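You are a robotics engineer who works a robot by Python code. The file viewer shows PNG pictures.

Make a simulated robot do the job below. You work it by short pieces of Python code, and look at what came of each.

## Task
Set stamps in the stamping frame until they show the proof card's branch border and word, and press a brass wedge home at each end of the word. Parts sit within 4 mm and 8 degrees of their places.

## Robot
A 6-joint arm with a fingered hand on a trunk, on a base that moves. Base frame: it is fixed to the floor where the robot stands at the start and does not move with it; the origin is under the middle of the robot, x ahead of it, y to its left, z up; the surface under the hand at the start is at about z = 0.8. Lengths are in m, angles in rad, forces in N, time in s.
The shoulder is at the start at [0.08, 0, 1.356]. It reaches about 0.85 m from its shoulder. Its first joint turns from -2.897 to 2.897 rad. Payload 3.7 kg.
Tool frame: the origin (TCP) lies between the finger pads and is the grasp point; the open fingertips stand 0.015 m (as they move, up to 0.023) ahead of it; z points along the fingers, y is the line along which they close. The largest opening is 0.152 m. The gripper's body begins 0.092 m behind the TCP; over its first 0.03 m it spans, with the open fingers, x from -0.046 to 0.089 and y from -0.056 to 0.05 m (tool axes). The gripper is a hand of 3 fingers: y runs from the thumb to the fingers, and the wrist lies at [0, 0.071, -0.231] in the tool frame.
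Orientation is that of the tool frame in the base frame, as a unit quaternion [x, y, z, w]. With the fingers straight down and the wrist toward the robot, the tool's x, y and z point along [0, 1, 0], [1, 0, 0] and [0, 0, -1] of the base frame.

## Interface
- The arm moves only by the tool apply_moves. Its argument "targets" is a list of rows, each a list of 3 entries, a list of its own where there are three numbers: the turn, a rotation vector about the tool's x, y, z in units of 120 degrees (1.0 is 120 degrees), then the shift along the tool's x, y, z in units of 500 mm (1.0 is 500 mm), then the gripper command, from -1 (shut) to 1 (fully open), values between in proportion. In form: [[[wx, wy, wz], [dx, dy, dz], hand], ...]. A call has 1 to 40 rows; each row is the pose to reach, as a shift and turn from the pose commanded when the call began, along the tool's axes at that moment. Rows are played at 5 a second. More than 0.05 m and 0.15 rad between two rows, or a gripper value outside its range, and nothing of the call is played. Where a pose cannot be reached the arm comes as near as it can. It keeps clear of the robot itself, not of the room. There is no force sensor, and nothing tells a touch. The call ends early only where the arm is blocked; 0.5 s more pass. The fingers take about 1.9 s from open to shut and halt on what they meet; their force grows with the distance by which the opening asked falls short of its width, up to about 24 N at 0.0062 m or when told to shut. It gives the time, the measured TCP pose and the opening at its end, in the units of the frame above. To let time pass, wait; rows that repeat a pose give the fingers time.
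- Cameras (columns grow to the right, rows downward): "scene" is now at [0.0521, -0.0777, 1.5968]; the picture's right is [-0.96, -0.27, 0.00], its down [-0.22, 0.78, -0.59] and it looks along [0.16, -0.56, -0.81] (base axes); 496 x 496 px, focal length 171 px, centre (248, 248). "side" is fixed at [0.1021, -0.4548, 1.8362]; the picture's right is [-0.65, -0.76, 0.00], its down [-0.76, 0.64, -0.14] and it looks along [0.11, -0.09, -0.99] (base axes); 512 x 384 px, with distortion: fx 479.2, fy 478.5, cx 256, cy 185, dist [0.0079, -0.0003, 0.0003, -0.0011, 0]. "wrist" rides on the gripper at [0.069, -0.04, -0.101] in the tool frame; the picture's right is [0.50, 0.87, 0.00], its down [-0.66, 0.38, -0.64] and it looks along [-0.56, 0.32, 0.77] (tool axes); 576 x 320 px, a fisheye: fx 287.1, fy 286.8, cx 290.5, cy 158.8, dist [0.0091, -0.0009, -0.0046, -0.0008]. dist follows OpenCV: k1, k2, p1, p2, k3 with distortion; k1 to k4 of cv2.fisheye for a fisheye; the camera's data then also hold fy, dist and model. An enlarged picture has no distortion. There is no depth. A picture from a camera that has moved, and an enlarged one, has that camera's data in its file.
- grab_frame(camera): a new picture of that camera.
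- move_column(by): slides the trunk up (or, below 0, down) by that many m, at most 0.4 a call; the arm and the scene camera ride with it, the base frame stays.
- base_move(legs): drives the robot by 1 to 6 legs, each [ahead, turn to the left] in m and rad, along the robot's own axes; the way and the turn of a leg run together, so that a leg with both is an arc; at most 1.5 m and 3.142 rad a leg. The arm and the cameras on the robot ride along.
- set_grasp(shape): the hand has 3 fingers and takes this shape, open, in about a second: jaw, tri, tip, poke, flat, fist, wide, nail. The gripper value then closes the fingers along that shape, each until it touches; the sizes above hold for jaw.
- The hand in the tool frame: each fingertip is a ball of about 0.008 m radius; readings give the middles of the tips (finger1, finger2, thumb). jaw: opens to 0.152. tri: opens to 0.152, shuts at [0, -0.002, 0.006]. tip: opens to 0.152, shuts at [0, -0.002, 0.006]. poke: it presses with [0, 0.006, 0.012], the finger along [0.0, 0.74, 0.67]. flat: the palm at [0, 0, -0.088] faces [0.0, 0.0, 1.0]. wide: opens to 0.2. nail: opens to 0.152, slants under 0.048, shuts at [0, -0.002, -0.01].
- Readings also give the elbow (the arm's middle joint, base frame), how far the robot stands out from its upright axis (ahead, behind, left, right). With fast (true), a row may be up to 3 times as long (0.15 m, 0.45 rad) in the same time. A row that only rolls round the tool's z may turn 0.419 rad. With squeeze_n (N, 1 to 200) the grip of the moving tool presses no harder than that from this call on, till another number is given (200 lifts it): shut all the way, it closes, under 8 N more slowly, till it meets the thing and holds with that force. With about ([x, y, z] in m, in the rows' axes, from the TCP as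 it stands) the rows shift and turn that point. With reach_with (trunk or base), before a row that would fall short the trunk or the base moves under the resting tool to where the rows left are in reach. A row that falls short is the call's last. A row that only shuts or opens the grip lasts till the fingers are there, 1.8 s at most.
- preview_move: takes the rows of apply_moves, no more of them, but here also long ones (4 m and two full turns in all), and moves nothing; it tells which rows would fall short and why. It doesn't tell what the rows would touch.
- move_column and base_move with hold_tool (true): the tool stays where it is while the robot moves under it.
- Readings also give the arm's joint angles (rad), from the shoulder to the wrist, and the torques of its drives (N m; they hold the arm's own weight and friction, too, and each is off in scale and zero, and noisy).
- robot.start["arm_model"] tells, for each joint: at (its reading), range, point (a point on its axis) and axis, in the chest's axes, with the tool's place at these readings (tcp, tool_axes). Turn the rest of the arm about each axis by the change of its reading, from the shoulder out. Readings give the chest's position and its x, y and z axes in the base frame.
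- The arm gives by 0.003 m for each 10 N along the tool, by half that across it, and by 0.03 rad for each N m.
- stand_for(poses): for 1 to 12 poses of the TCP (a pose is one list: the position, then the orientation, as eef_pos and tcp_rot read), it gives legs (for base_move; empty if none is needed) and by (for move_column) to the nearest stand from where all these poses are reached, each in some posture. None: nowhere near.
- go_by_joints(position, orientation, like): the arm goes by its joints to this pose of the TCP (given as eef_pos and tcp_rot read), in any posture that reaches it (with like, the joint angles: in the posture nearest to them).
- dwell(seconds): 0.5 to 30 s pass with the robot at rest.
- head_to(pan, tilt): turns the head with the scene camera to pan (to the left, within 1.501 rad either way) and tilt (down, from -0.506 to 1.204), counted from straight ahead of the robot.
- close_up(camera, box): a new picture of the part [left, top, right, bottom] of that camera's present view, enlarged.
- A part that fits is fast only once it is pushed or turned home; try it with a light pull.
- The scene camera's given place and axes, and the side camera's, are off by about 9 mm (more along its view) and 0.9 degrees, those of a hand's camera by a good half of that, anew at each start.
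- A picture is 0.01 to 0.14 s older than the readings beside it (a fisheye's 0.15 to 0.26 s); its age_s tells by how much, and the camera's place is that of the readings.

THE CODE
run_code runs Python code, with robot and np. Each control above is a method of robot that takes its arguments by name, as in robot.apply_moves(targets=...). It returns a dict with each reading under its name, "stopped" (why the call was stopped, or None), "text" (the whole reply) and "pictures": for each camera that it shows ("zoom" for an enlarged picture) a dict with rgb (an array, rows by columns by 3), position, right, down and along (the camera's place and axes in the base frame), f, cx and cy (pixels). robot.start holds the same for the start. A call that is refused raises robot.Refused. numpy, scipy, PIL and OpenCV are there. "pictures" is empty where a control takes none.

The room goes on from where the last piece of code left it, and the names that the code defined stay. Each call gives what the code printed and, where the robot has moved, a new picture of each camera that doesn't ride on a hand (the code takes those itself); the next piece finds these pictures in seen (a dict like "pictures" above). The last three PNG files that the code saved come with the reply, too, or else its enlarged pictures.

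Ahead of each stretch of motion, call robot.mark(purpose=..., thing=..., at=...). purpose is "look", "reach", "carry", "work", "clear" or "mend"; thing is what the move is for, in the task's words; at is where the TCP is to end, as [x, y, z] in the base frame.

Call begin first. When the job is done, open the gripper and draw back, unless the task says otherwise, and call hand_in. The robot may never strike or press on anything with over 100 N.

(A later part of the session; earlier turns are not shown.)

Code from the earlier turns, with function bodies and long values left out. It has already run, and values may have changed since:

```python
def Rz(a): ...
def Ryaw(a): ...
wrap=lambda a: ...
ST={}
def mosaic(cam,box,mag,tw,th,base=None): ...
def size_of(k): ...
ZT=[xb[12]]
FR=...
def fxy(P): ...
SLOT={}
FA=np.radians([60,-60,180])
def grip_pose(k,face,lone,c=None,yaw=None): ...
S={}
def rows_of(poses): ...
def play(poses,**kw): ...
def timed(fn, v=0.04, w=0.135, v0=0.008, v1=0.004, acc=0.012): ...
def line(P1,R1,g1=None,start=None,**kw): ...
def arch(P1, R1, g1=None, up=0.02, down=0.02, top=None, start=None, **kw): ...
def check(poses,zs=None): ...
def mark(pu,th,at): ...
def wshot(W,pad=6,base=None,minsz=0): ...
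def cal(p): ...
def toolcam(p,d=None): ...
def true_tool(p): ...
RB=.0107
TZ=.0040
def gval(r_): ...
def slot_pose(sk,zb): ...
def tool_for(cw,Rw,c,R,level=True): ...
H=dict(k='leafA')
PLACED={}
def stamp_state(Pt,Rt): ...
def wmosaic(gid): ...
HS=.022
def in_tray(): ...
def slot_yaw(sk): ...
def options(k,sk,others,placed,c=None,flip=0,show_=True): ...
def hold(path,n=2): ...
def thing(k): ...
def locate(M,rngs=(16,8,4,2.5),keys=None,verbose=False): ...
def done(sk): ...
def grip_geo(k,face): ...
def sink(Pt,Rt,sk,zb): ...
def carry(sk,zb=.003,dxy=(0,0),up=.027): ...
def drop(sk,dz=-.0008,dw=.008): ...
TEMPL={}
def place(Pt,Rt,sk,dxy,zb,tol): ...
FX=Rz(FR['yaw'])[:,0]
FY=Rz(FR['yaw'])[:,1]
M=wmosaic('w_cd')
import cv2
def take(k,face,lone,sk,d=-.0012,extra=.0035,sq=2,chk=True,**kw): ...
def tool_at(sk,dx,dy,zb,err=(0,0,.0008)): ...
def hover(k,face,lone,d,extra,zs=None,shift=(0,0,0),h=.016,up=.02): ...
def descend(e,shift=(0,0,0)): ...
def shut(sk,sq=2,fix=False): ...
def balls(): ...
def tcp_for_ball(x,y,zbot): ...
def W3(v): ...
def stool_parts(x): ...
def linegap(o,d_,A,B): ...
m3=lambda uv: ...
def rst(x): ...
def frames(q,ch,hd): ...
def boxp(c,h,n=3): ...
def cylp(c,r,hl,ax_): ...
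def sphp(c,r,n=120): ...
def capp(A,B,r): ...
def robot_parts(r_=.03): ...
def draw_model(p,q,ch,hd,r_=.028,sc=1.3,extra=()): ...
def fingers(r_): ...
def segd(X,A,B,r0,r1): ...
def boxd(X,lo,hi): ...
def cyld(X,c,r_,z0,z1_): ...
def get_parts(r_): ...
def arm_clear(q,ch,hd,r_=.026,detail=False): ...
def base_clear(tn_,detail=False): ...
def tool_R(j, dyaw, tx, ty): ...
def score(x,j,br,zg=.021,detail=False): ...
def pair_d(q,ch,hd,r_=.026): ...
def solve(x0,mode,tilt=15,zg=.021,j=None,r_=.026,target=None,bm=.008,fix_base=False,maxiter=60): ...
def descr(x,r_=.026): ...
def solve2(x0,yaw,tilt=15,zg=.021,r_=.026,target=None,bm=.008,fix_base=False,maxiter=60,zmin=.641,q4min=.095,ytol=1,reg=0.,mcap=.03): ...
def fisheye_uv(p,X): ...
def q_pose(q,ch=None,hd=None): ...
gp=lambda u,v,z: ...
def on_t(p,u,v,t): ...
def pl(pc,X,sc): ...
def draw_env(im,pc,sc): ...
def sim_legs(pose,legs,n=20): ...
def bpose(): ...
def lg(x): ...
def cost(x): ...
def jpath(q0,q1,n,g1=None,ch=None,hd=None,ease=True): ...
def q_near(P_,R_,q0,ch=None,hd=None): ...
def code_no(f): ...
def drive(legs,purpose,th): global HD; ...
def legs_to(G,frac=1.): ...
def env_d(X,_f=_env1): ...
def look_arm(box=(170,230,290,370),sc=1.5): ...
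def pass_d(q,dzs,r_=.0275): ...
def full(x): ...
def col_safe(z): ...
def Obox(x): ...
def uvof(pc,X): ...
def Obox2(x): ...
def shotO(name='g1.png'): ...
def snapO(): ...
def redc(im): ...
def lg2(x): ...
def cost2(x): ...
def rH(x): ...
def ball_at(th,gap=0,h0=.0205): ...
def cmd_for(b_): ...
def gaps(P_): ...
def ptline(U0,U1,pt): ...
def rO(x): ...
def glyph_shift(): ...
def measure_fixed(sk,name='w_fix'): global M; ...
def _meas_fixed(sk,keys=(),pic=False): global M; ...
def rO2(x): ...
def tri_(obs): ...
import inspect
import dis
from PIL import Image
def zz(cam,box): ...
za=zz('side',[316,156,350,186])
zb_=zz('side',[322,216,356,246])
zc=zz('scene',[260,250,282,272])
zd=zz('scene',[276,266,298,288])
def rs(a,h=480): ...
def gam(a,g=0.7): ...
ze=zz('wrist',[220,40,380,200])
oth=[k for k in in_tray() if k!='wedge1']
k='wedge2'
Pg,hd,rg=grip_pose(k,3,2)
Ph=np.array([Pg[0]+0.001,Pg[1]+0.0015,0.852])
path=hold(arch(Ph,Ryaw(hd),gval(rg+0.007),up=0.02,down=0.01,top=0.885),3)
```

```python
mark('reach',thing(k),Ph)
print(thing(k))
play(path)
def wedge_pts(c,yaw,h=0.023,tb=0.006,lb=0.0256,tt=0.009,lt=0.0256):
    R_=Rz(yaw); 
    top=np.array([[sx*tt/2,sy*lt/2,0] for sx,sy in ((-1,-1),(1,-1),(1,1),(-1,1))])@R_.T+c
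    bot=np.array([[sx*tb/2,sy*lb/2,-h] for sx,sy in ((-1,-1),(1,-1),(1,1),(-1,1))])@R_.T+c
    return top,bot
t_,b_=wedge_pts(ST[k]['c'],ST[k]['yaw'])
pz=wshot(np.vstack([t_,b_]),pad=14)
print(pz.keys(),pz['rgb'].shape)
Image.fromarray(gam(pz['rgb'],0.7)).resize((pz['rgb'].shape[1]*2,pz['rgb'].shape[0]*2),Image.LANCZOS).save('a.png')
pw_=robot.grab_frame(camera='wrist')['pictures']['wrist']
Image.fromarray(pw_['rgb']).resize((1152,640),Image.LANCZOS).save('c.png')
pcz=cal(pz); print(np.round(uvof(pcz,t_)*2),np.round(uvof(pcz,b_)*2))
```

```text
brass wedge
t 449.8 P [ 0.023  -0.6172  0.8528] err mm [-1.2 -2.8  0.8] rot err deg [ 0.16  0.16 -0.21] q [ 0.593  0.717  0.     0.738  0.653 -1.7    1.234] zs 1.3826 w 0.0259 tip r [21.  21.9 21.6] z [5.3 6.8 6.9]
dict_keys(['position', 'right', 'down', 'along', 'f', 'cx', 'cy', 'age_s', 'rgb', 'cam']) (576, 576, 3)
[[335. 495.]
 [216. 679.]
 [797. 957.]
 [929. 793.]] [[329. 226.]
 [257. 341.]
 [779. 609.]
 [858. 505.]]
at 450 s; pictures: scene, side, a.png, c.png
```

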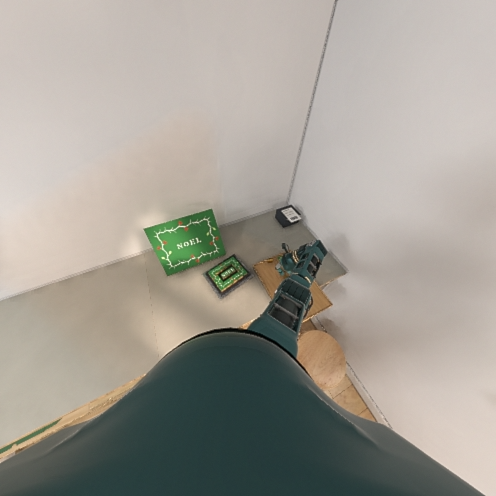

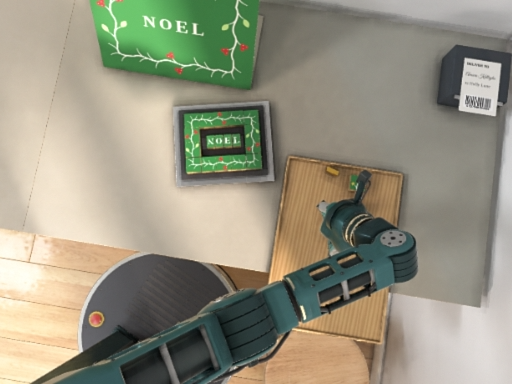

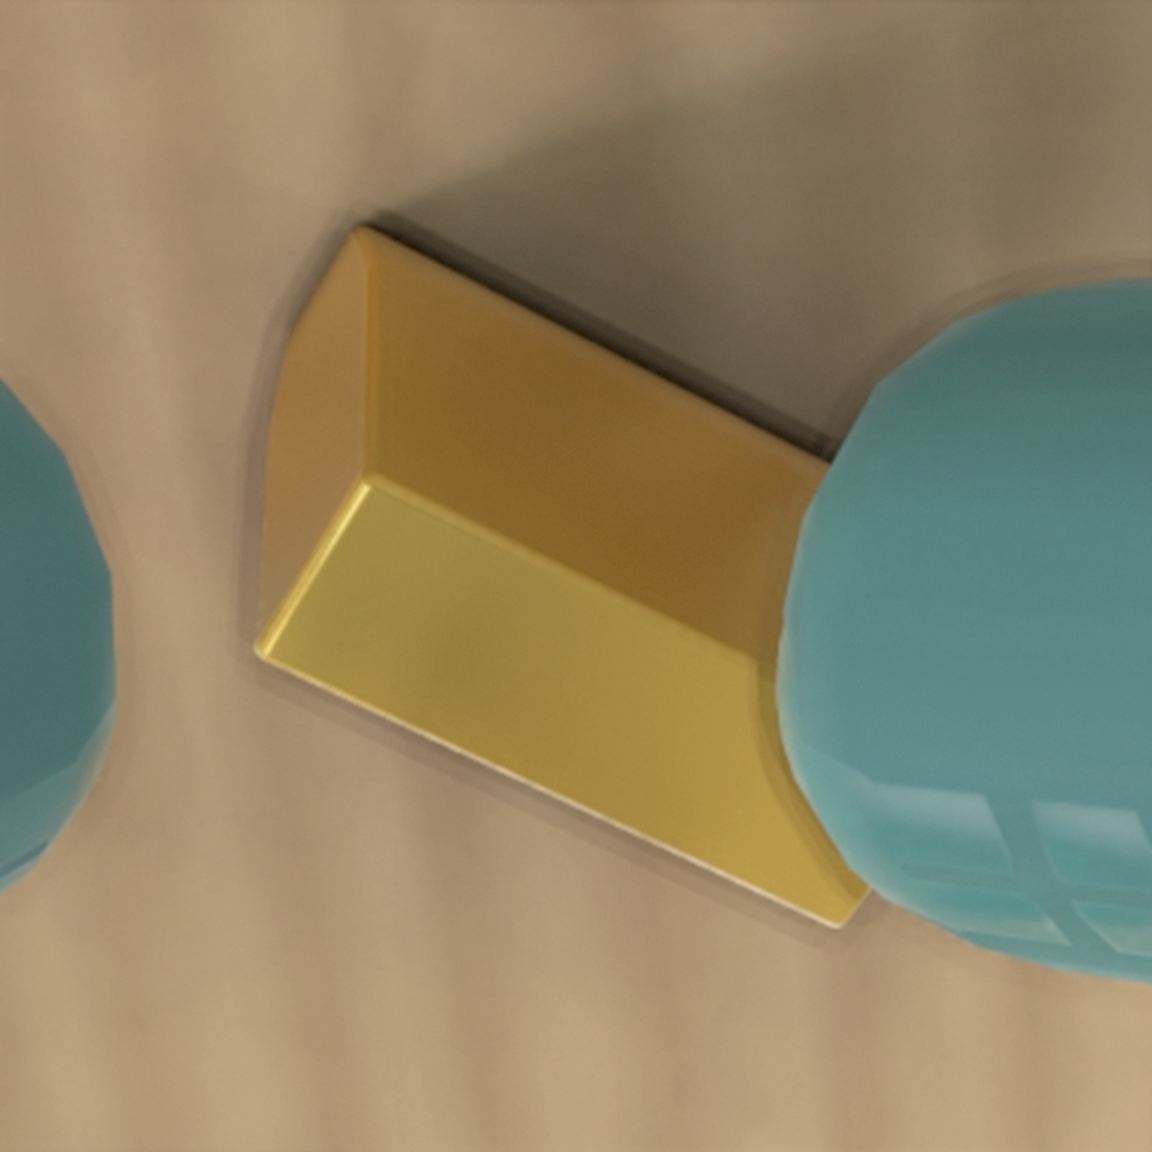

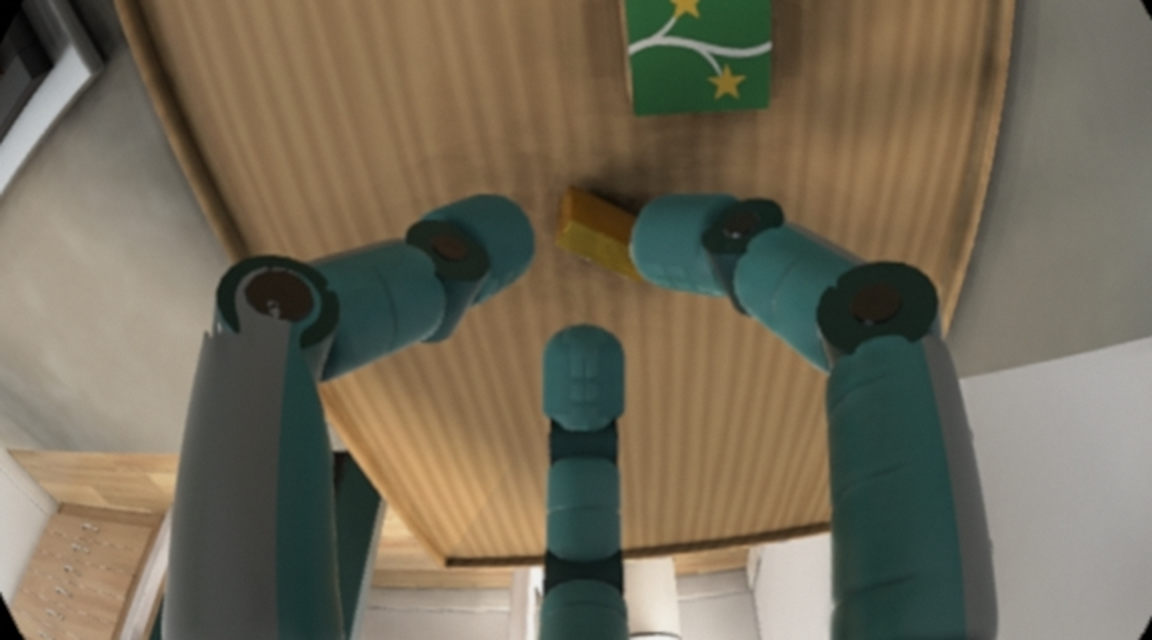

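```python
im=gam(pz['rgb'],0.7)
crop=im[90:350,110:230]
Image.fromarray(cv2.convertScaleAbs(crop,alpha=2.0,beta=-150)).resize((480*1,1040),Image.BICUBIC).save('a.png')
sv=dict(TEMPL); print(TEMPL.keys() if isinstance(TEMPL,dict) else type(TEMPL))
pf=mosaic('side',(196,120,250,162),6,85,64); pf['cam']='side'; pf['gid']='side_0'
print(pf['rgb'].shape)
pf2=zz('side',[196,121,250,161]); pf2['gid']='side_0'
Image.fromarray(gam(pf2['rgb'],0.7)).resize((1024,768),Image.LANCZOS).save('b.png')
```

```text
dict_keys(['leafA', 'cornC', 'N', 'berryD', 'berryA', 'twigB', 'berryC', 'leafB', 'berryB', 'twigD', 'cornD', 'twigC', 'E', 'L', 'twigA', 'cornA', 'cornB'])
(252, 324, 3)
at 450 s; pictures: a.png, b.png
```

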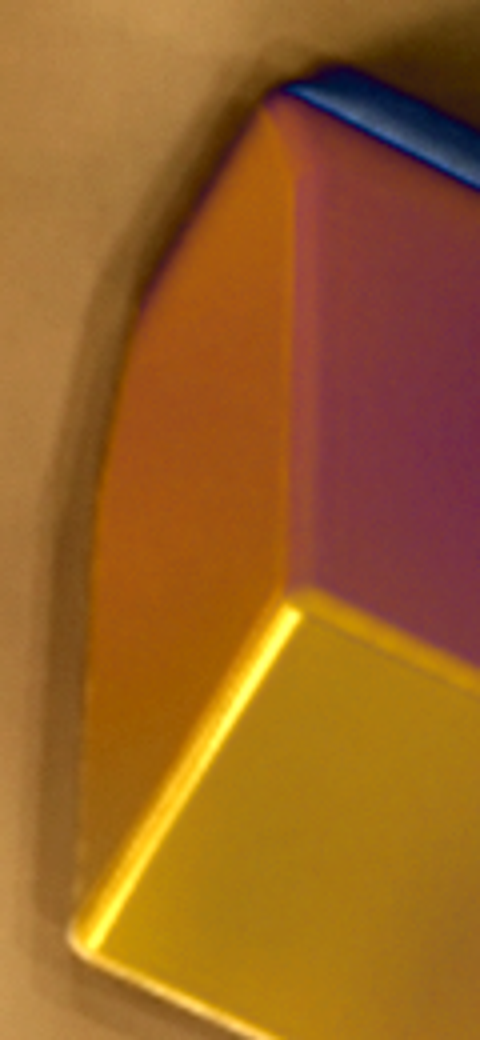

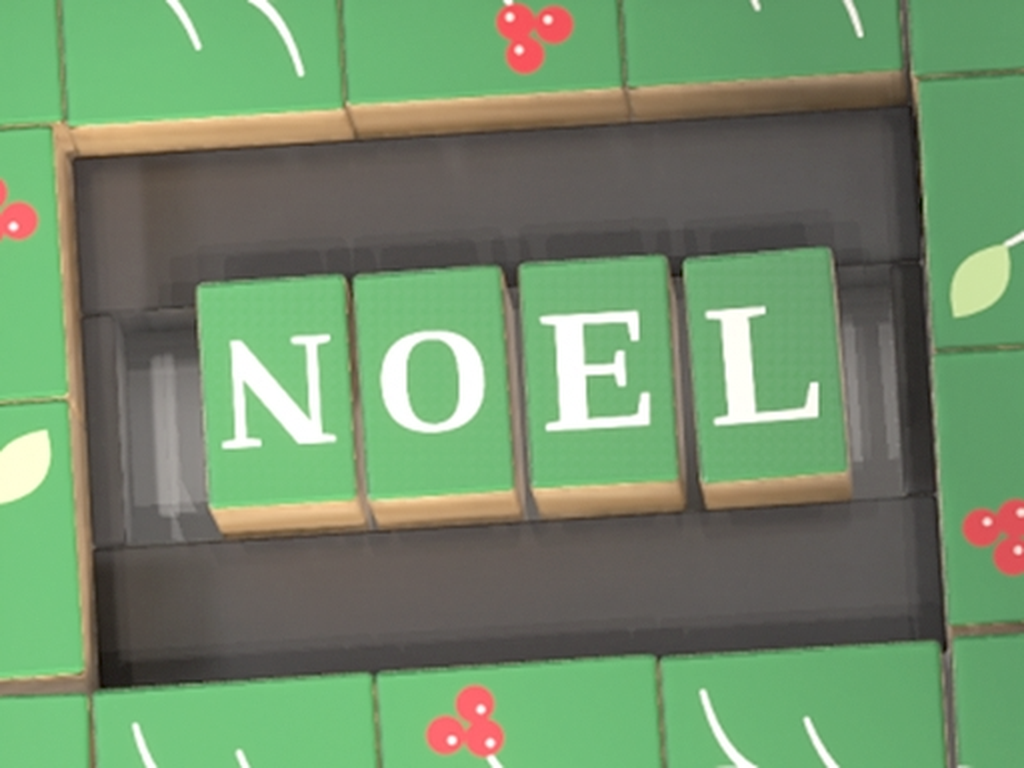

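```python
from scipy.optimize import least_squares
def wmodel(x):
    c=x[:3]; R_=Rz(x[3]); h,ht,tb,lb,tt=x[4:9]; lt=0.0256
    sg=((-1,-1),(1,-1),(1,1),(-1,1))
    top=np.array([[sx*tt/2,sy*lt/2,0] for sx,sy in sg])@R_.T+c
    kn=np.array([[sx*tt/2,sy*lt/2,-h+ht] for sx,sy in sg])@R_.T+c
    bot=np.array([[sx*tb/2,sy*lb/2,-h] for sx,sy in sg])@R_.T+c
    return top,kn,bot
def rW(x):
    top,kn,bot=[uvof(pcz,a)*2 for a in wmodel(x)]
    r=list(top[0]-(370,474))+list(top[1]-(253,653))+list(top[2]-(840,932))
    r+=[ptline(top[0],top[3],np.array([755,652]))]
    r+=list(bot[0]-(358,222))+list((bot[1]-(289,334))*0.7)+[ptline(bot[0],bot[3],np.array([828,462]))]
    r+=list((kn[0]-(375,262))*0.4)+[ptline(top[1],kn[1],np.array([262,520]))]+list((kn[1]-(268,430))*0.15)
    r+=[(x[8]-0.009)*2000]
    return np.array(r,float)
x0=np.r_[ST[k]['c'],ST[k]['yaw'],0.023,0.008,0.006,0.0256,0.009]
so=least_squares(rW,x0,x_scale=[.001]*3+[.01]+[.001]*5)
print(np.round(so.x,4),np.degrees(so.x[3]),np.round(so.fun,1))
cov=np.linalg.inv(so.jac.T@so.jac)*4; print(np.round(np.sqrt(np.diag(cov)),4))
Pt,Rt=true_tool(pz); print(Pt,S['P'],S['Pc'])
```

```text
[ 0.0168 -0.6179  0.8305 -4.6733  0.0215  0.0059  0.0057  0.0257  0.0089] -267.76118333874945 [ 0.5 -4.7  0.3  2.6  1.  -2.1 -4.6 -0.5 -0.2  0.7  0.4  0.1  0.4 -0.6 -0.1 -0.1  1.4 -0.1]
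[0.0002 0.0003 0.0005 0.0031 0.0002 0.0004 0.0001 0.0002 0.0001]
[ 0.0232 -0.6175  0.8532] [ 0.023  -0.6172  0.8528] [ 0.0242 -0.6144  0.852 ]
at 450 s; pictures: none, as the robot has not moved
```

```python
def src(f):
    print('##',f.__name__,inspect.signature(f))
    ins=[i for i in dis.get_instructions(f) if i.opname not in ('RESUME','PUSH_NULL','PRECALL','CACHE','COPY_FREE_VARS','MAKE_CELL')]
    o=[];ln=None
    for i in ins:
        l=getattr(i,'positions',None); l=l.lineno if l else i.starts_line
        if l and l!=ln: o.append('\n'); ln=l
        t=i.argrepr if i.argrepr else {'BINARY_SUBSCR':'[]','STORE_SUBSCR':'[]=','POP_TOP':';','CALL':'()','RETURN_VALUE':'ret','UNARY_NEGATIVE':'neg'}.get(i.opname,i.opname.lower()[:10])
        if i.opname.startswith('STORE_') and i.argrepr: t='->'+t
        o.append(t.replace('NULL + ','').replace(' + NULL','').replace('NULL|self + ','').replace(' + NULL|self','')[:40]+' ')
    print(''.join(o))
for f_ in (hover,descend,shut,take,drop,done,sink,place,carry,tool_at,tool_for,stamp_state,slot_pose,balls,tcp_for_ball,rows_of): src(f_)
```

```text
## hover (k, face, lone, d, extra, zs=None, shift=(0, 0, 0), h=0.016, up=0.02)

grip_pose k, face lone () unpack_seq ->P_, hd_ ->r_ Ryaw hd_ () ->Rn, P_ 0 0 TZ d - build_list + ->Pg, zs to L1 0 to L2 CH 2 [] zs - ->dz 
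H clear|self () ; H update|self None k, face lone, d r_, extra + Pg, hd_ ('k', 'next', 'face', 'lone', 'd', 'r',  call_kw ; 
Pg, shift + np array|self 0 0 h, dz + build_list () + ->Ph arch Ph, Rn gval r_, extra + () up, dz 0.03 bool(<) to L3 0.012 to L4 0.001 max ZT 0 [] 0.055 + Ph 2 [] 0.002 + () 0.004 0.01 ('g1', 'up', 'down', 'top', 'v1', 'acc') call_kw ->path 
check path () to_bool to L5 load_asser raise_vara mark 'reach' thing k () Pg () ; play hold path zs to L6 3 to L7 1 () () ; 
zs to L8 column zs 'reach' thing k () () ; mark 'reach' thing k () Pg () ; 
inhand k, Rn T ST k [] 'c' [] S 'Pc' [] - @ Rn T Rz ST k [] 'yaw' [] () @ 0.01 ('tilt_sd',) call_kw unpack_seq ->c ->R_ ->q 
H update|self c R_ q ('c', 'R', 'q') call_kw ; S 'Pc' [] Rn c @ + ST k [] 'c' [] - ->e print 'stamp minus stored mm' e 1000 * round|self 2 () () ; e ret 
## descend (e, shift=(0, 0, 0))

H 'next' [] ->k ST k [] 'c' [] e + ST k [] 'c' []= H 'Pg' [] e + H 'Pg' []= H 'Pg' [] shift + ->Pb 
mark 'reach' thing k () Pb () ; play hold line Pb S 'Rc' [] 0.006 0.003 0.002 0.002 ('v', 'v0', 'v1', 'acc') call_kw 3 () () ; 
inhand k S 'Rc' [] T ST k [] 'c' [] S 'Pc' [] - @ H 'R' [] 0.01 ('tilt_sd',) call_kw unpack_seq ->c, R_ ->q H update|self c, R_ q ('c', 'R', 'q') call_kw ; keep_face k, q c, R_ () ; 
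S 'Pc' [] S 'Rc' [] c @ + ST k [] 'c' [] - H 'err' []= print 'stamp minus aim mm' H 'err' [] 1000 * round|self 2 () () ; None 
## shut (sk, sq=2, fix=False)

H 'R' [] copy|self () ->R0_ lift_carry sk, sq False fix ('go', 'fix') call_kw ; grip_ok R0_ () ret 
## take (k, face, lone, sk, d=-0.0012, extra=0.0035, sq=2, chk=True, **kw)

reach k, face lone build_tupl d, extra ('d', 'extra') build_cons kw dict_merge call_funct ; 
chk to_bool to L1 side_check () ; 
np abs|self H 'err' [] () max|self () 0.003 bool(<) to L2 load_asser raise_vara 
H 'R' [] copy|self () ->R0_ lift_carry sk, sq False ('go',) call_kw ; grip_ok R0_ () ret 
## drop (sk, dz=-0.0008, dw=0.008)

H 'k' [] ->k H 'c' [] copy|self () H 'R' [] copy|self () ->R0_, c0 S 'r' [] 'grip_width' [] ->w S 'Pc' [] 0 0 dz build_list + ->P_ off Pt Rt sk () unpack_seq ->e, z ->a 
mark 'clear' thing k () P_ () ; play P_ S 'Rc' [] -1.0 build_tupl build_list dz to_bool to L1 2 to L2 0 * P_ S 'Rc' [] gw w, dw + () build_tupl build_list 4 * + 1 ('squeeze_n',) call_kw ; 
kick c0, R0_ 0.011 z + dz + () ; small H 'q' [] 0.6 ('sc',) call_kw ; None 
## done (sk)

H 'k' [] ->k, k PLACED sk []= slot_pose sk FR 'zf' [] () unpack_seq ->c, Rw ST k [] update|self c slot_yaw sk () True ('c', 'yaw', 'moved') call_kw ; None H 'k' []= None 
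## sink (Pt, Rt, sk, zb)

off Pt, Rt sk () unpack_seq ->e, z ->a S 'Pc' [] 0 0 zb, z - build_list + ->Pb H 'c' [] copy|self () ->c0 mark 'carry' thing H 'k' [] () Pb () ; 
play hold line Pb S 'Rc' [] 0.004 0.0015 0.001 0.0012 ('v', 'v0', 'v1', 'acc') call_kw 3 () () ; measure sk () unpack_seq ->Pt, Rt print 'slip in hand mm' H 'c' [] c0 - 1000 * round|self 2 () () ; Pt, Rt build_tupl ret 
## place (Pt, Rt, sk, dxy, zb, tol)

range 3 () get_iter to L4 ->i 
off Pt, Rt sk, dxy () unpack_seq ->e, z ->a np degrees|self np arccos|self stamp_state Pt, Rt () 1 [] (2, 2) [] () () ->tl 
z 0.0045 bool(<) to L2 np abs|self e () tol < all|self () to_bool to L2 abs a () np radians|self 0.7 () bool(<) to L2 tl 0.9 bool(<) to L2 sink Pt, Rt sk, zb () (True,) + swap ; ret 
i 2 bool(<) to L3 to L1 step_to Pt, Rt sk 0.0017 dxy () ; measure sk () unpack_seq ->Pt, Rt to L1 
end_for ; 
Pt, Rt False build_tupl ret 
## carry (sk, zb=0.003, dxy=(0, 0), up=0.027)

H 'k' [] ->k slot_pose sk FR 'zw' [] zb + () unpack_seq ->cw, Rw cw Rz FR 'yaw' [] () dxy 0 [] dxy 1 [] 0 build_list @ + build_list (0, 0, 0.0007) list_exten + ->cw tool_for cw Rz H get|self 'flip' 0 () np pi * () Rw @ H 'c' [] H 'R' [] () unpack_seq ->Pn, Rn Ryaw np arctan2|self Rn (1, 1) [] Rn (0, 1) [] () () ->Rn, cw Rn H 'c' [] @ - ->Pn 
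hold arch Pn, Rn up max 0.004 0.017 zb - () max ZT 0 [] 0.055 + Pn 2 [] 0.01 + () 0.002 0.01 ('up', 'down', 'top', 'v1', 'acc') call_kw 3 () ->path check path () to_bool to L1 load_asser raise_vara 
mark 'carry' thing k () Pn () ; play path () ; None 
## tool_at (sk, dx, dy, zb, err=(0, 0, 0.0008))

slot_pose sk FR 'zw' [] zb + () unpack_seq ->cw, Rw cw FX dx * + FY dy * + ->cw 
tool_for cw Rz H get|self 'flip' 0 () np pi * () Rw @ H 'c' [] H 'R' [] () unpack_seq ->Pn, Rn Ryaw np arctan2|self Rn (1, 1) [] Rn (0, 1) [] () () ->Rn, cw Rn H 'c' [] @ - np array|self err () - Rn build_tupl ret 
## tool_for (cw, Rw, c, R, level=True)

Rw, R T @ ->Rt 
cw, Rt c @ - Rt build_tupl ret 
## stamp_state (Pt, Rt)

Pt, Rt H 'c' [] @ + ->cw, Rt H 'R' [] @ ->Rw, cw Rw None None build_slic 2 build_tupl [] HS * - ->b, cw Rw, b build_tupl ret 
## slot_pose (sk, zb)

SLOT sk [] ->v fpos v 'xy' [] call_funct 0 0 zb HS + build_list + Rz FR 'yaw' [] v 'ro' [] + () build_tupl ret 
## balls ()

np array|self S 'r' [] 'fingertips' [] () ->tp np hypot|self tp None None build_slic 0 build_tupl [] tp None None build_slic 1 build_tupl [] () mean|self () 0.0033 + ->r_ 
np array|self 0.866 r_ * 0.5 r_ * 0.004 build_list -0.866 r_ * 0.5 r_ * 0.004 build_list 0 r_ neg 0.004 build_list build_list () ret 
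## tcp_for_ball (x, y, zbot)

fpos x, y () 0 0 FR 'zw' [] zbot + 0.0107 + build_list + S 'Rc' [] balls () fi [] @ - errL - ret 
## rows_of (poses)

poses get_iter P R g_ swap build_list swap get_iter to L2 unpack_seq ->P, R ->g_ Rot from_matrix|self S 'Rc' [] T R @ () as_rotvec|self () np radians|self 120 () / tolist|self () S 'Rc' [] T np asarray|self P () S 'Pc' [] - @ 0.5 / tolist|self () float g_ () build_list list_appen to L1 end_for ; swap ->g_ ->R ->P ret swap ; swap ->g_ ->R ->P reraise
at 450 s; pictures: none, as the robot has not moved
```

```python
print(HS,TZ)
WG=so.x[4:9].copy()
ST[k]={'c':so.x[:3].copy(),'yaw':so.x[3]}
Pg,hd,rg=grip_pose(k,3,2)
errT=Pt-S['Pc']
Pb=Pg+[0,0,0.004-0.0005]-errT
print(Pg,hd,Pb,errT)
mark('reach',thing(k),Pb)
play(hold(line(Pb,Ryaw(hd),gval(rg+0.004),v=0.006,v0=0.003,v1=0.002,acc=0.002),3))
def wz():
    p=zz('wrist',[245,95,355,205]); return p
pz2=wz(); q2=toolcam(pz2)
Pt,Rt=true_tool(pz2)
cT=Rt.T@(ST[k]['c']-Pt); RT=Rt.T@Rz(ST[k]['yaw'])
def wm_tool(c,R_):
    h,ht,tb,lb,tt=WG; lt=0.0256
    sg=((-1,-1),(1,-1),(1,1),(-1,1))
    return [np.array([[sx*a/2,sy*lt/2,z] for sx,sy in sg])@R_.T+c for a,z in ((tt,0),(tt,-h+ht),(tb,-h))]
def wdraw(p,q,c,R_,sc=2,name='a.png',gm=0.7):
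    im=cv2.resize(gam(p['rgb'],gm),None,fx=sc,fy=sc,interpolation=cv2.INTER_CUBIC)
    U=[uvof(q,a)*sc for a in wm_tool(c,R_)]
    for u in U:
        for pt in u: cv2.circle(im,(int(round(pt[0])),int(round(pt[1]))),3,(255,0,255),-1)
    Image.fromarray(im).save(name); return U
U=wdraw(pz2,q2,cT,RT); print(np.round(U)); print(cT)
```

```text
0.022 0.004
[ 0.0227 -0.6176  0.8305] -3.1025179315024642 [ 0.0237 -0.6145  0.8328] [-0.001  -0.0031  0.0012]
t 451.5 P [ 0.022  -0.6167  0.8344] err mm [-1.7 -2.2  1.6] rot err deg [-0.16 -0.   -0.13] q [ 0.597  0.761  0.     0.574  0.646 -1.611  1.141] zs 1.3826 w 0.0226 tip r [19.4 19.7 19.7] z [6.  6.3 6.5]
[[[415. 359.]
  [317. 504.]
  [792. 720.]
  [902. 593.]]

 [[420. 174.]
  [330. 313.]
  [767. 523.]
  [866. 399.]]

 [[405. 138.]
  [350. 225.]
  [775. 434.]
  [837. 356.]]]
[0.0011 0.0054 0.004 ]
at 452 s; pictures: scene, side, a.png
```

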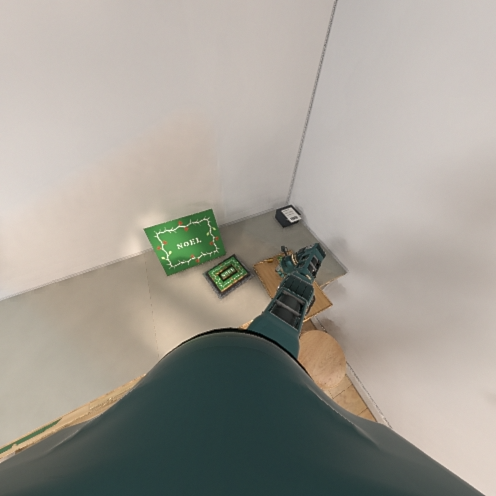

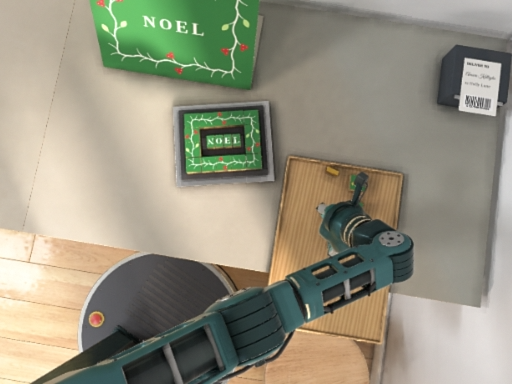

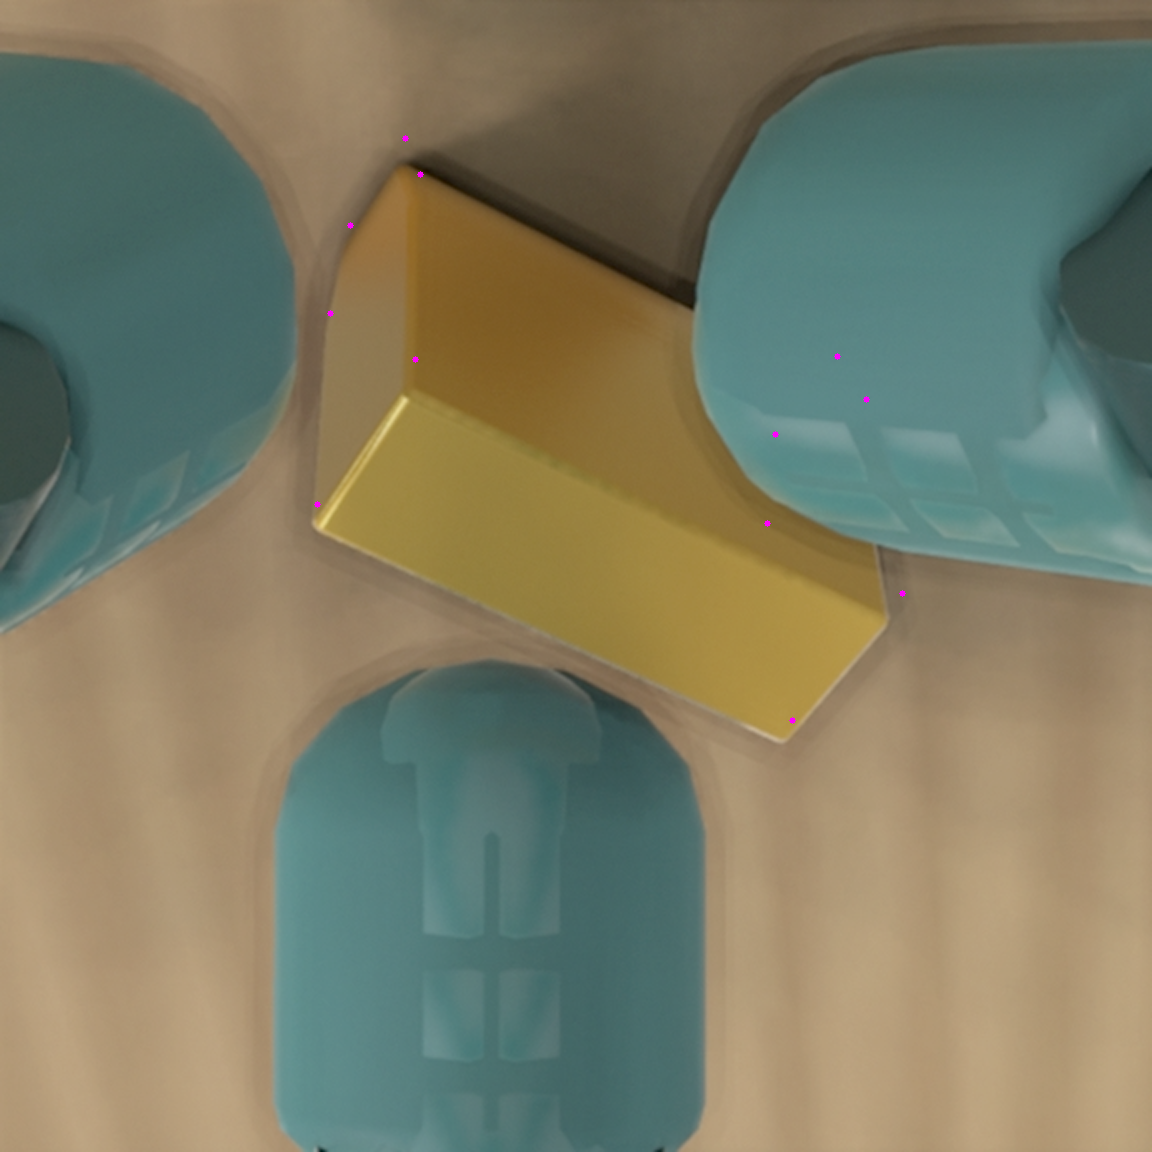

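```python
from scipy.spatial.transform import Rotation as Rot
from scipy.ndimage import map_coordinates, gaussian_filter
WG=np.array([0.022,0.006,0.0058,0.02577,0.009]); WL=0.02577
def wm_tool(c,R_,tt=None,h=None):
    h0,ht,tb,lb,tt0=WG; tt=tt or tt0; h=h or h0
    sg=((-1,-1),(1,-1),(1,1),(-1,1))
    return [np.array([[sx*a/2,sy*WL/2,z] for sx,sy in sg])@R_.T+c for a,z in ((tt,0),(tt,-h+ht),(tb,-h))]
def wedges_of(c,R_,cam,**kw):
    t,kn,b=wm_tool(c,R_,**kw); V=np.vstack([t,kn,b]); ctr=V.mean(0)
    faces=[[0,1,2,3],[8,9,10,11],[0,1,5,9,8,4],[2,3,7,11,10,6],[1,2,6,5],[5,6,10,9],[3,0,4,7],[7,4,8,11]]
    vis=[]
    for f in faces:
        n=np.cross(V[f[1]]-V[f[0]],V[f[2]]-V[f[1]]); n*=np.sign(n@(V[f].mean(0)-ctr)); vis.append(n@(cam-V[f[0]])>0)
    E={}
    for f,v in zip(faces,vis):
        for a,b_ in zip(f,f[1:]+f[:1]): E.setdefault((min(a,b_),max(a,b_)),[]).append(v)
    return V,{e:('sil' if sum(v)==1 else 'in') for e,v in E.items() if any(v) and not (e in((5,6),(4,7)) and all(v))}
def wfit(p,c,R_,rngs=(18,8,4),tilt_sd=0.05,z_sd=0.003,free=False,name='a.png'):
    q=toolcam(p); im=p['rgb'].astype('f4'); lab=cv2.cvtColor(p['rgb'],cv2.COLOR_RGB2LAB).astype('f4')
    lab=np.dstack([gaussian_filter(lab[...,i],0.9) for i in range(3)])
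    teal=cv2.dilate(((im[...,2]>im[...,0]*1.12)&(im[...,1]>im[...,0]*1.15)&(im[...,2]>im[...,1]*0.8)).astype('u1'),np.ones((9,9),'u1'))
    c0=c.copy(); R0=R_.copy(); x=np.zeros(8)
    def pose(x): return c0+x[:3],Rot.from_rotvec(x[3:6]).as_matrix()@R0,dict(tt=WG[4]+x[6],h=WG[0]+x[7])
    for rg_ in rngs:
        c,R_,kw=pose(x); V,E=wedges_of(c,R_,q['position'],**kw); U=uvof(q,V); ob=[]; uc=U.mean(0)
        for (a,b),ty in E.items():
            d=U[b]-U[a]; L=np.hypot(*d)
            if L<20: continue
            d/=L; n=np.array([-d[1],d[0]]); n*=np.sign(n@((U[a]+U[b])/2-uc))
            for s in np.arange(8,L-7,7):
                p0=U[a]+d*s; ts=np.arange(-rg_-2,rg_+2.01,0.5)
                pts=p0+ts[:,None]*n
                if pts.min()<3 or pts.max()>im.shape[0]-4: continue
                if teal[np.round(pts[:,1]).astype(int),np.round(pts[:,0]).astype(int)].any(): continue
                pr=np.mean([[map_coordinates(lab[...,i],[(pts+d*o)[:,1],(pts+d*o)[:,0]],order=1) for i in range(3)] for o in (-3,-1.5,0,1.5,3)],0)
                g_=np.gradient(pr,axis=1)
                sc=(-g_[2]+0.15*np.abs(g_[0])) if ty=='sil' else np.sqrt(g_[0]**2*.3+g_[1]**2*4)
                i=4+np.argmax(sc[4:-4])
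                if sc[i]>0.25: ob.append((a,b,pts[i],1.0 if ty=='sil' else 0.4))
        def f(x):
            c,R_,kw=pose(x); U=uvof(q,np.vstack(wm_tool(c,R_,**kw)))
            return np.r_[[w*ptline(U[a],U[b],pt) for a,b,pt,w in ob],x[3:5]/tilt_sd,x[2]/z_sd,x[6:8]/(0.001 if free else 1e-6)]
        s_=least_squares(f,x,x_scale=[.001]*3+[.01]*3+[.001]*2,loss='cauchy',f_scale=max(1.0,rg_/5)); x=s_.x
    c,R_,kw=pose(x); sd=np.sqrt(np.diag(np.linalg.inv(s_.jac.T@s_.jac)))
    print('wedge in hand mm',np.round(c*1000,2),'tilt deg',np.round(np.degrees(R_[:2,2]),2),'yaw',round(float(np.degrees(np.arctan2(R_[1,0],R_[0,0]))),2),'n',len(ob),'med',round(float(np.median(np.abs(s_.fun))),2),'sd',np.round(sd[:3]*1000,2),np.round(np.degrees(sd[3:6]),2),kw if free else '')
    if name:
        o=cv2.resize(gam(p['rgb'],.7),None,fx=1.6,fy=1.6,interpolation=cv2.INTER_CUBIC); V,E=wedges_of(c,R_,q['position'],**kw); U=(uvof(q,V)+.0)*1.6
        for (a,b) in E: cv2.line(o,tuple(np.round(U[a]*16).astype(int).tolist()),tuple(np.round(U[b]*16).astype(int).tolist()),(255,0,255),1,cv2.LINE_AA,4)
        for a,b,pt,w in ob: cv2.circle(o,tuple(np.round(pt*1.6).astype(int).tolist()),1,(0,0,255),-1)
        Image.fromarray(o).save(name)
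    return c,R_
c1,R1=wfit(pz2,cT,RT,tilt_sd=0.002,free=True)
c1,R1=wfit(pz2,c1,R1,rngs=(4,3),tilt_sd=0.002,name='b.png')
print(Pt+Rt@c1, ST[k]['c'])
```

```text
wedge in hand mm [-0.82  6.09  4.65] tilt deg [0.12 0.03] yaw 179.91 n 154 med 0.35 sd [0.13 0.08 0.19] [0.1  0.12 0.17] {'tt': np.float64(0.008677112111872037), 'h': np.float64(0.02171341882598149)}
wedge in hand mm [-1.51  6.5   5.87] tilt deg [0.27 0.01] yaw 179.81 n 153 med 0.42 sd [0.14 0.07 0.21] [0.1  0.14 0.16] 
[ 0.0156 -0.6153  0.8286] [ 0.0168 -0.6179  0.8305]
at 452 s; pictures: a.png, b.png
```

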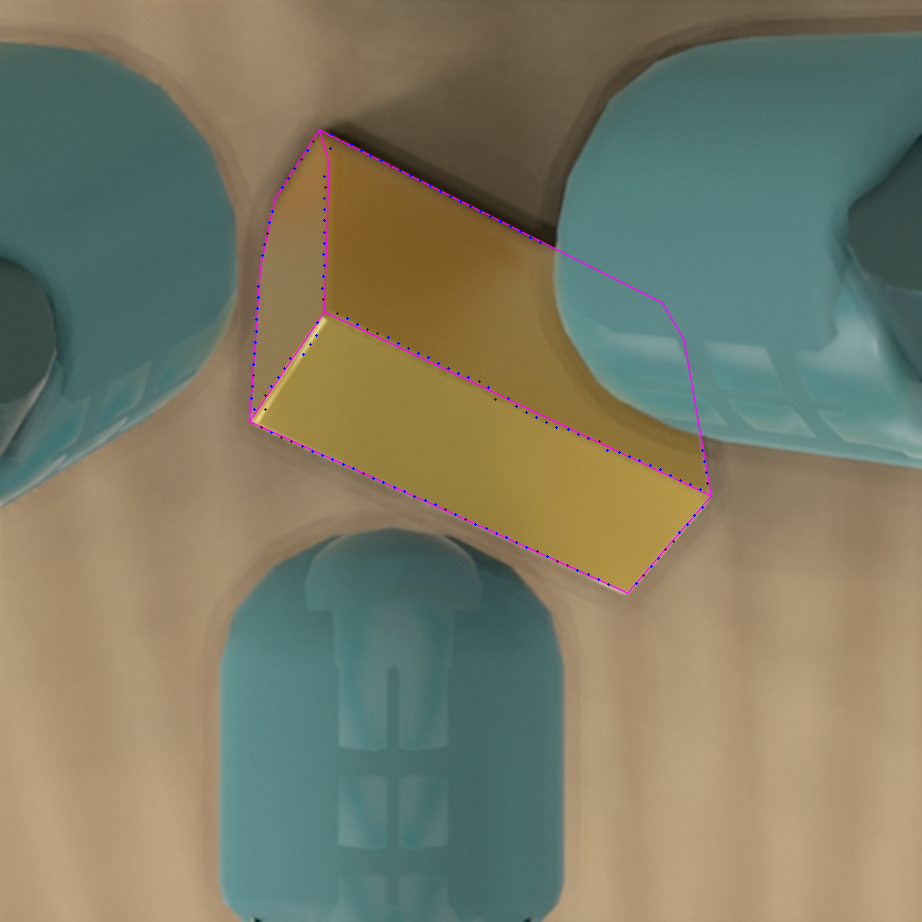

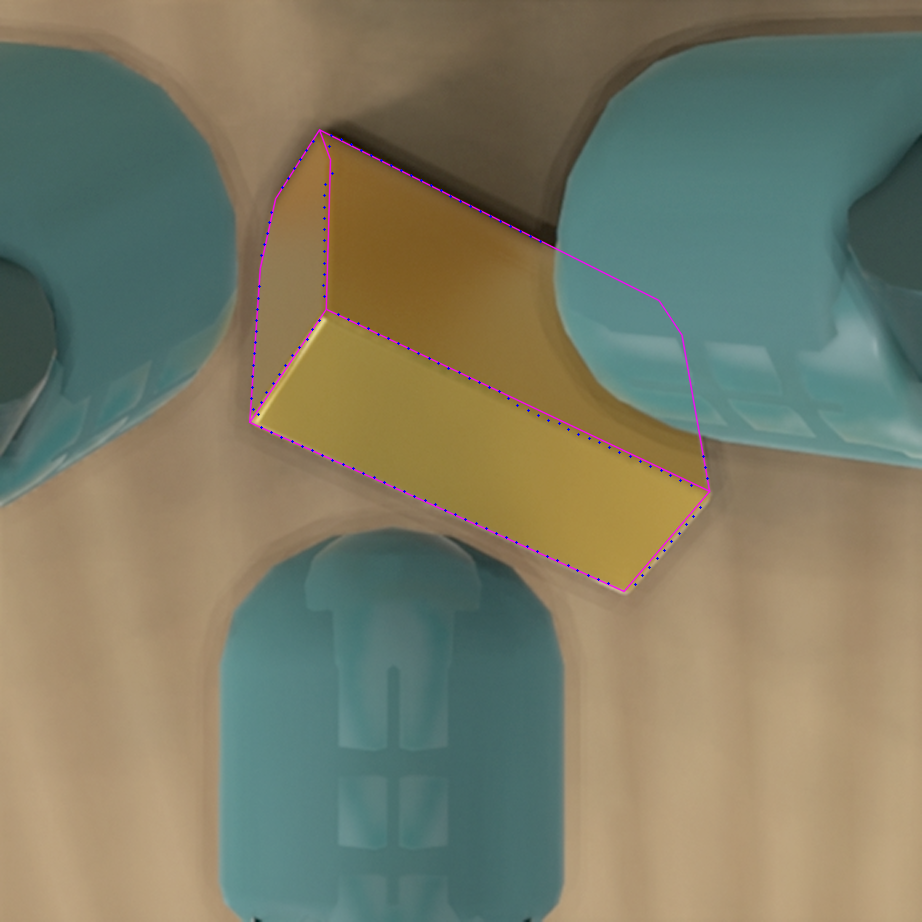

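```python
WL=0.02564; WG=np.array([0.0216,0.006,0.0057,WL,0.00863])
c1,R1=wfit(pz2,np.array([-0.0005,0.0059,0.0041]),R1,rngs=(4,3),tilt_sd=0.002,name=None)
mark('reach',thing(k),S['Pc'])
play([(S['Pc'],S['Rc'],-1.0)]*3,squeeze_n=3)
pz3=wz(); c2,R2=wfit(pz3,c1,R1,rngs=(25,12,6,3),z_sd=0.0004)
```

```text
wedge in hand mm [-0.39  5.8   4.02] tilt deg [ 0.11 -0.02] yaw 179.91 n 154 med 0.29 sd [0.11 0.06 0.15] [0.11 0.14 0.16] 
t 452.7 P [ 0.0224 -0.6174  0.8335] err mm [-1.3 -2.9  0.7] rot err deg [-0.16 -0.   -0.13] q [ 0.597  0.763  0.     0.567  0.646 -1.607  1.14 ] zs 1.3826 w 0.0088 tip r [14.7 11.3 12.2] z [5.6 5.6 5.5]
wedge in hand mm [0.78 6.4  3.82] tilt deg [ 0.71 -0.86] yaw 178.19 n 51 med 0.04 sd [0.2  0.21 0.29] [0.49 0.22 0.38]
at 453 s; pictures: scene, side, a.png
```

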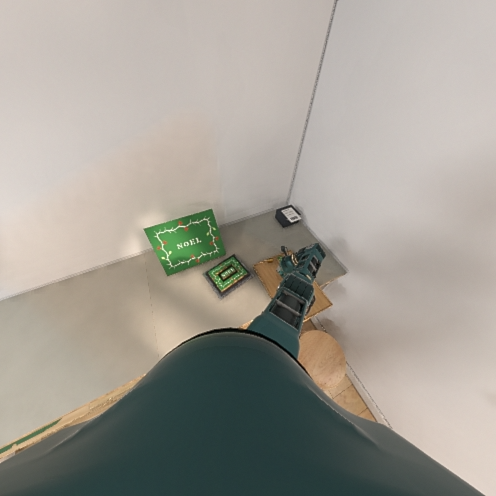

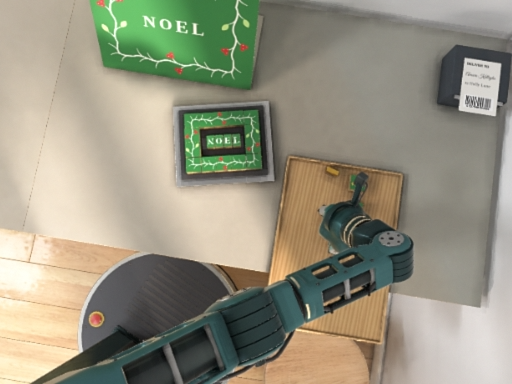

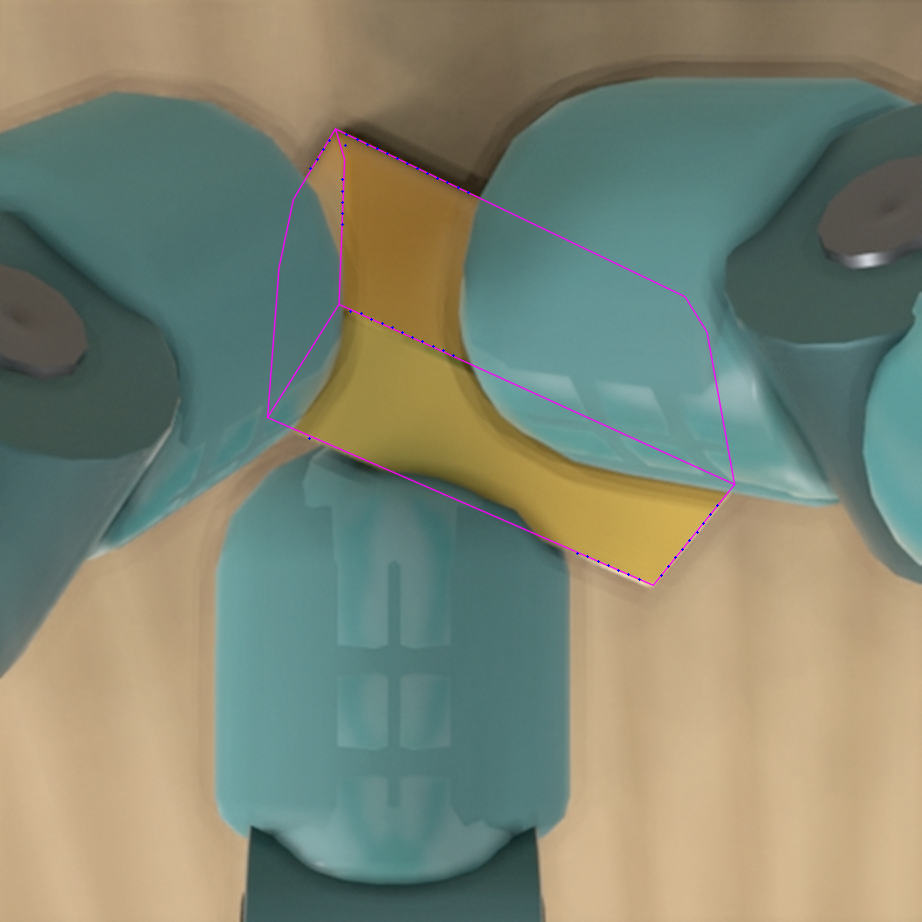

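```python
c2b=c2+ (0.0033-c2[2])*(c2-toolcam(pz3)['position'])/(c2-toolcam(pz3)['position'])[2]
c2,R2=wfit(pz3,c2b,R2,rngs=(4,3),z_sd=0.0002,name=None)
H.clear(); H.update(k='wedge2',next='wedge2',face=3,lone=2,c=c2.copy(),R=R2.copy(),flip=1,q=toolcam(pz3))
Pn,Rn=tool_at('wR',0.0033,0,0.0155,err=(-0.001,-0.002,0.0005)); print(Pn,np.degrees(np.arctan2(Rn[1,1],Rn[0,1])))
path=hold(arch(Pn,Rn,-1.0,up=0.027,down=0.006,top=0.888,v1=0.002,acc=0.01),3)
assert check(path); print(np.round([p[0] for p in path],4))
```

```text
wedge in hand mm [1.08 6.06 3.34] tilt deg [ 0.81 -1.51] yaw 177.79 n 48 med 0.03 sd [0.13 0.15 0.19] [0.41 0.21 0.35] 
[ 0.2999 -0.5903  0.8633] 141.16669721952445
rows 15 margin 0.231 q4 0.69 elbow z 1.082 step 0.18
[[ 0.0237 -0.6145  0.8445]
 [ 0.0254 -0.6144  0.8645]
 [ 0.051  -0.6121  0.8768]
 [ 0.0865 -0.609   0.8831]
 [ 0.1233 -0.6058  0.8865]
 [ 0.1603 -0.6025  0.888 ]
 [ 0.1973 -0.5993  0.8879]
 [ 0.2342 -0.5961  0.8862]
 [ 0.2658 -0.5933  0.8828]
 [ 0.2886 -0.5913  0.8778]
 [ 0.2999 -0.5903  0.8695]
 [ 0.2999 -0.5903  0.8633]
 [ 0.2999 -0.5903  0.8633]
 [ 0.2999 -0.5903  0.8633]
 [ 0.2999 -0.5903  0.8633]]
at 453 s; pictures: none, as the robot has not moved
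```

```python
mark('carry',thing(k),Pn)
play(path)
_nw=[0]
def wmeas(sk,z_sd=0.0002,pic=True,rngs=(10,5,3)):
    global M,pzw
    _nw[0]+=1
    pzw=wz(); c,R_=wfit(pzw,H['c'],H['R'],rngs=rngs,z_sd=z_sd,tilt_sd=0.03,name='a.png' if pic else None); H.update(c=c,R=R_)
    M=wmosaic('wrist_w%d'%_nw[0])
    Pt,Rt=locate(M)
    cw,Rw,b=stamp_state(Pt,Rt)
    print('top xy',np.round(np.array(fxy(cw))[:2]*1000,2),'foot xy',np.round(np.array(fxy(b))[:2]*1000,2),'foot over wall',round((b[2]-FR['zw'])*1000,2),'yaw',round(float(np.degrees(wrap(np.arctan2(Rw[1,0],Rw[0,0])-FR['yaw']-H.get('flip',0)*np.pi))),2),'true-cmd',np.round((Pt-S['Pc'])*1000,2))
    return Pt,Rt
Pt,Rt=wmeas('wR')
zc_=zz('wrist',[220,40,380,200]); Image.fromarray(rs(gam(zc_['rgb'],0.6),900)).save('b.png')
```

```text
t 455.8 P [ 0.2993 -0.593   0.8639] err mm [-0.6 -2.7  0.6] rot err deg [0.1  0.05 0.02] q [-0.035  0.405  0.     1.346  0.396 -1.175  2.51 ] zs 1.3826 w 0.0086 tip r [14.7 11.3 12.2] z [5.6 5.6 5.5]
wedge in hand mm [0.4  7.05 3.4 ] tilt deg [ 0.04 -0.73] yaw 178.17 n 46 med 0.06 sd [0.14 0.16 0.2 ] [0.45 0.23 0.38] 
locate 38 of 41 rms 0.5 sd mm [0.07 0.08 0.08]
top xy [40.5  -0.52] foot xy [40.43 -0.88] foot over wall 15.29 yaw -0.36 true-cmd [-0.   -1.4   0.32]
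at 456 s; pictures: scene, side, a.png, b.png
```

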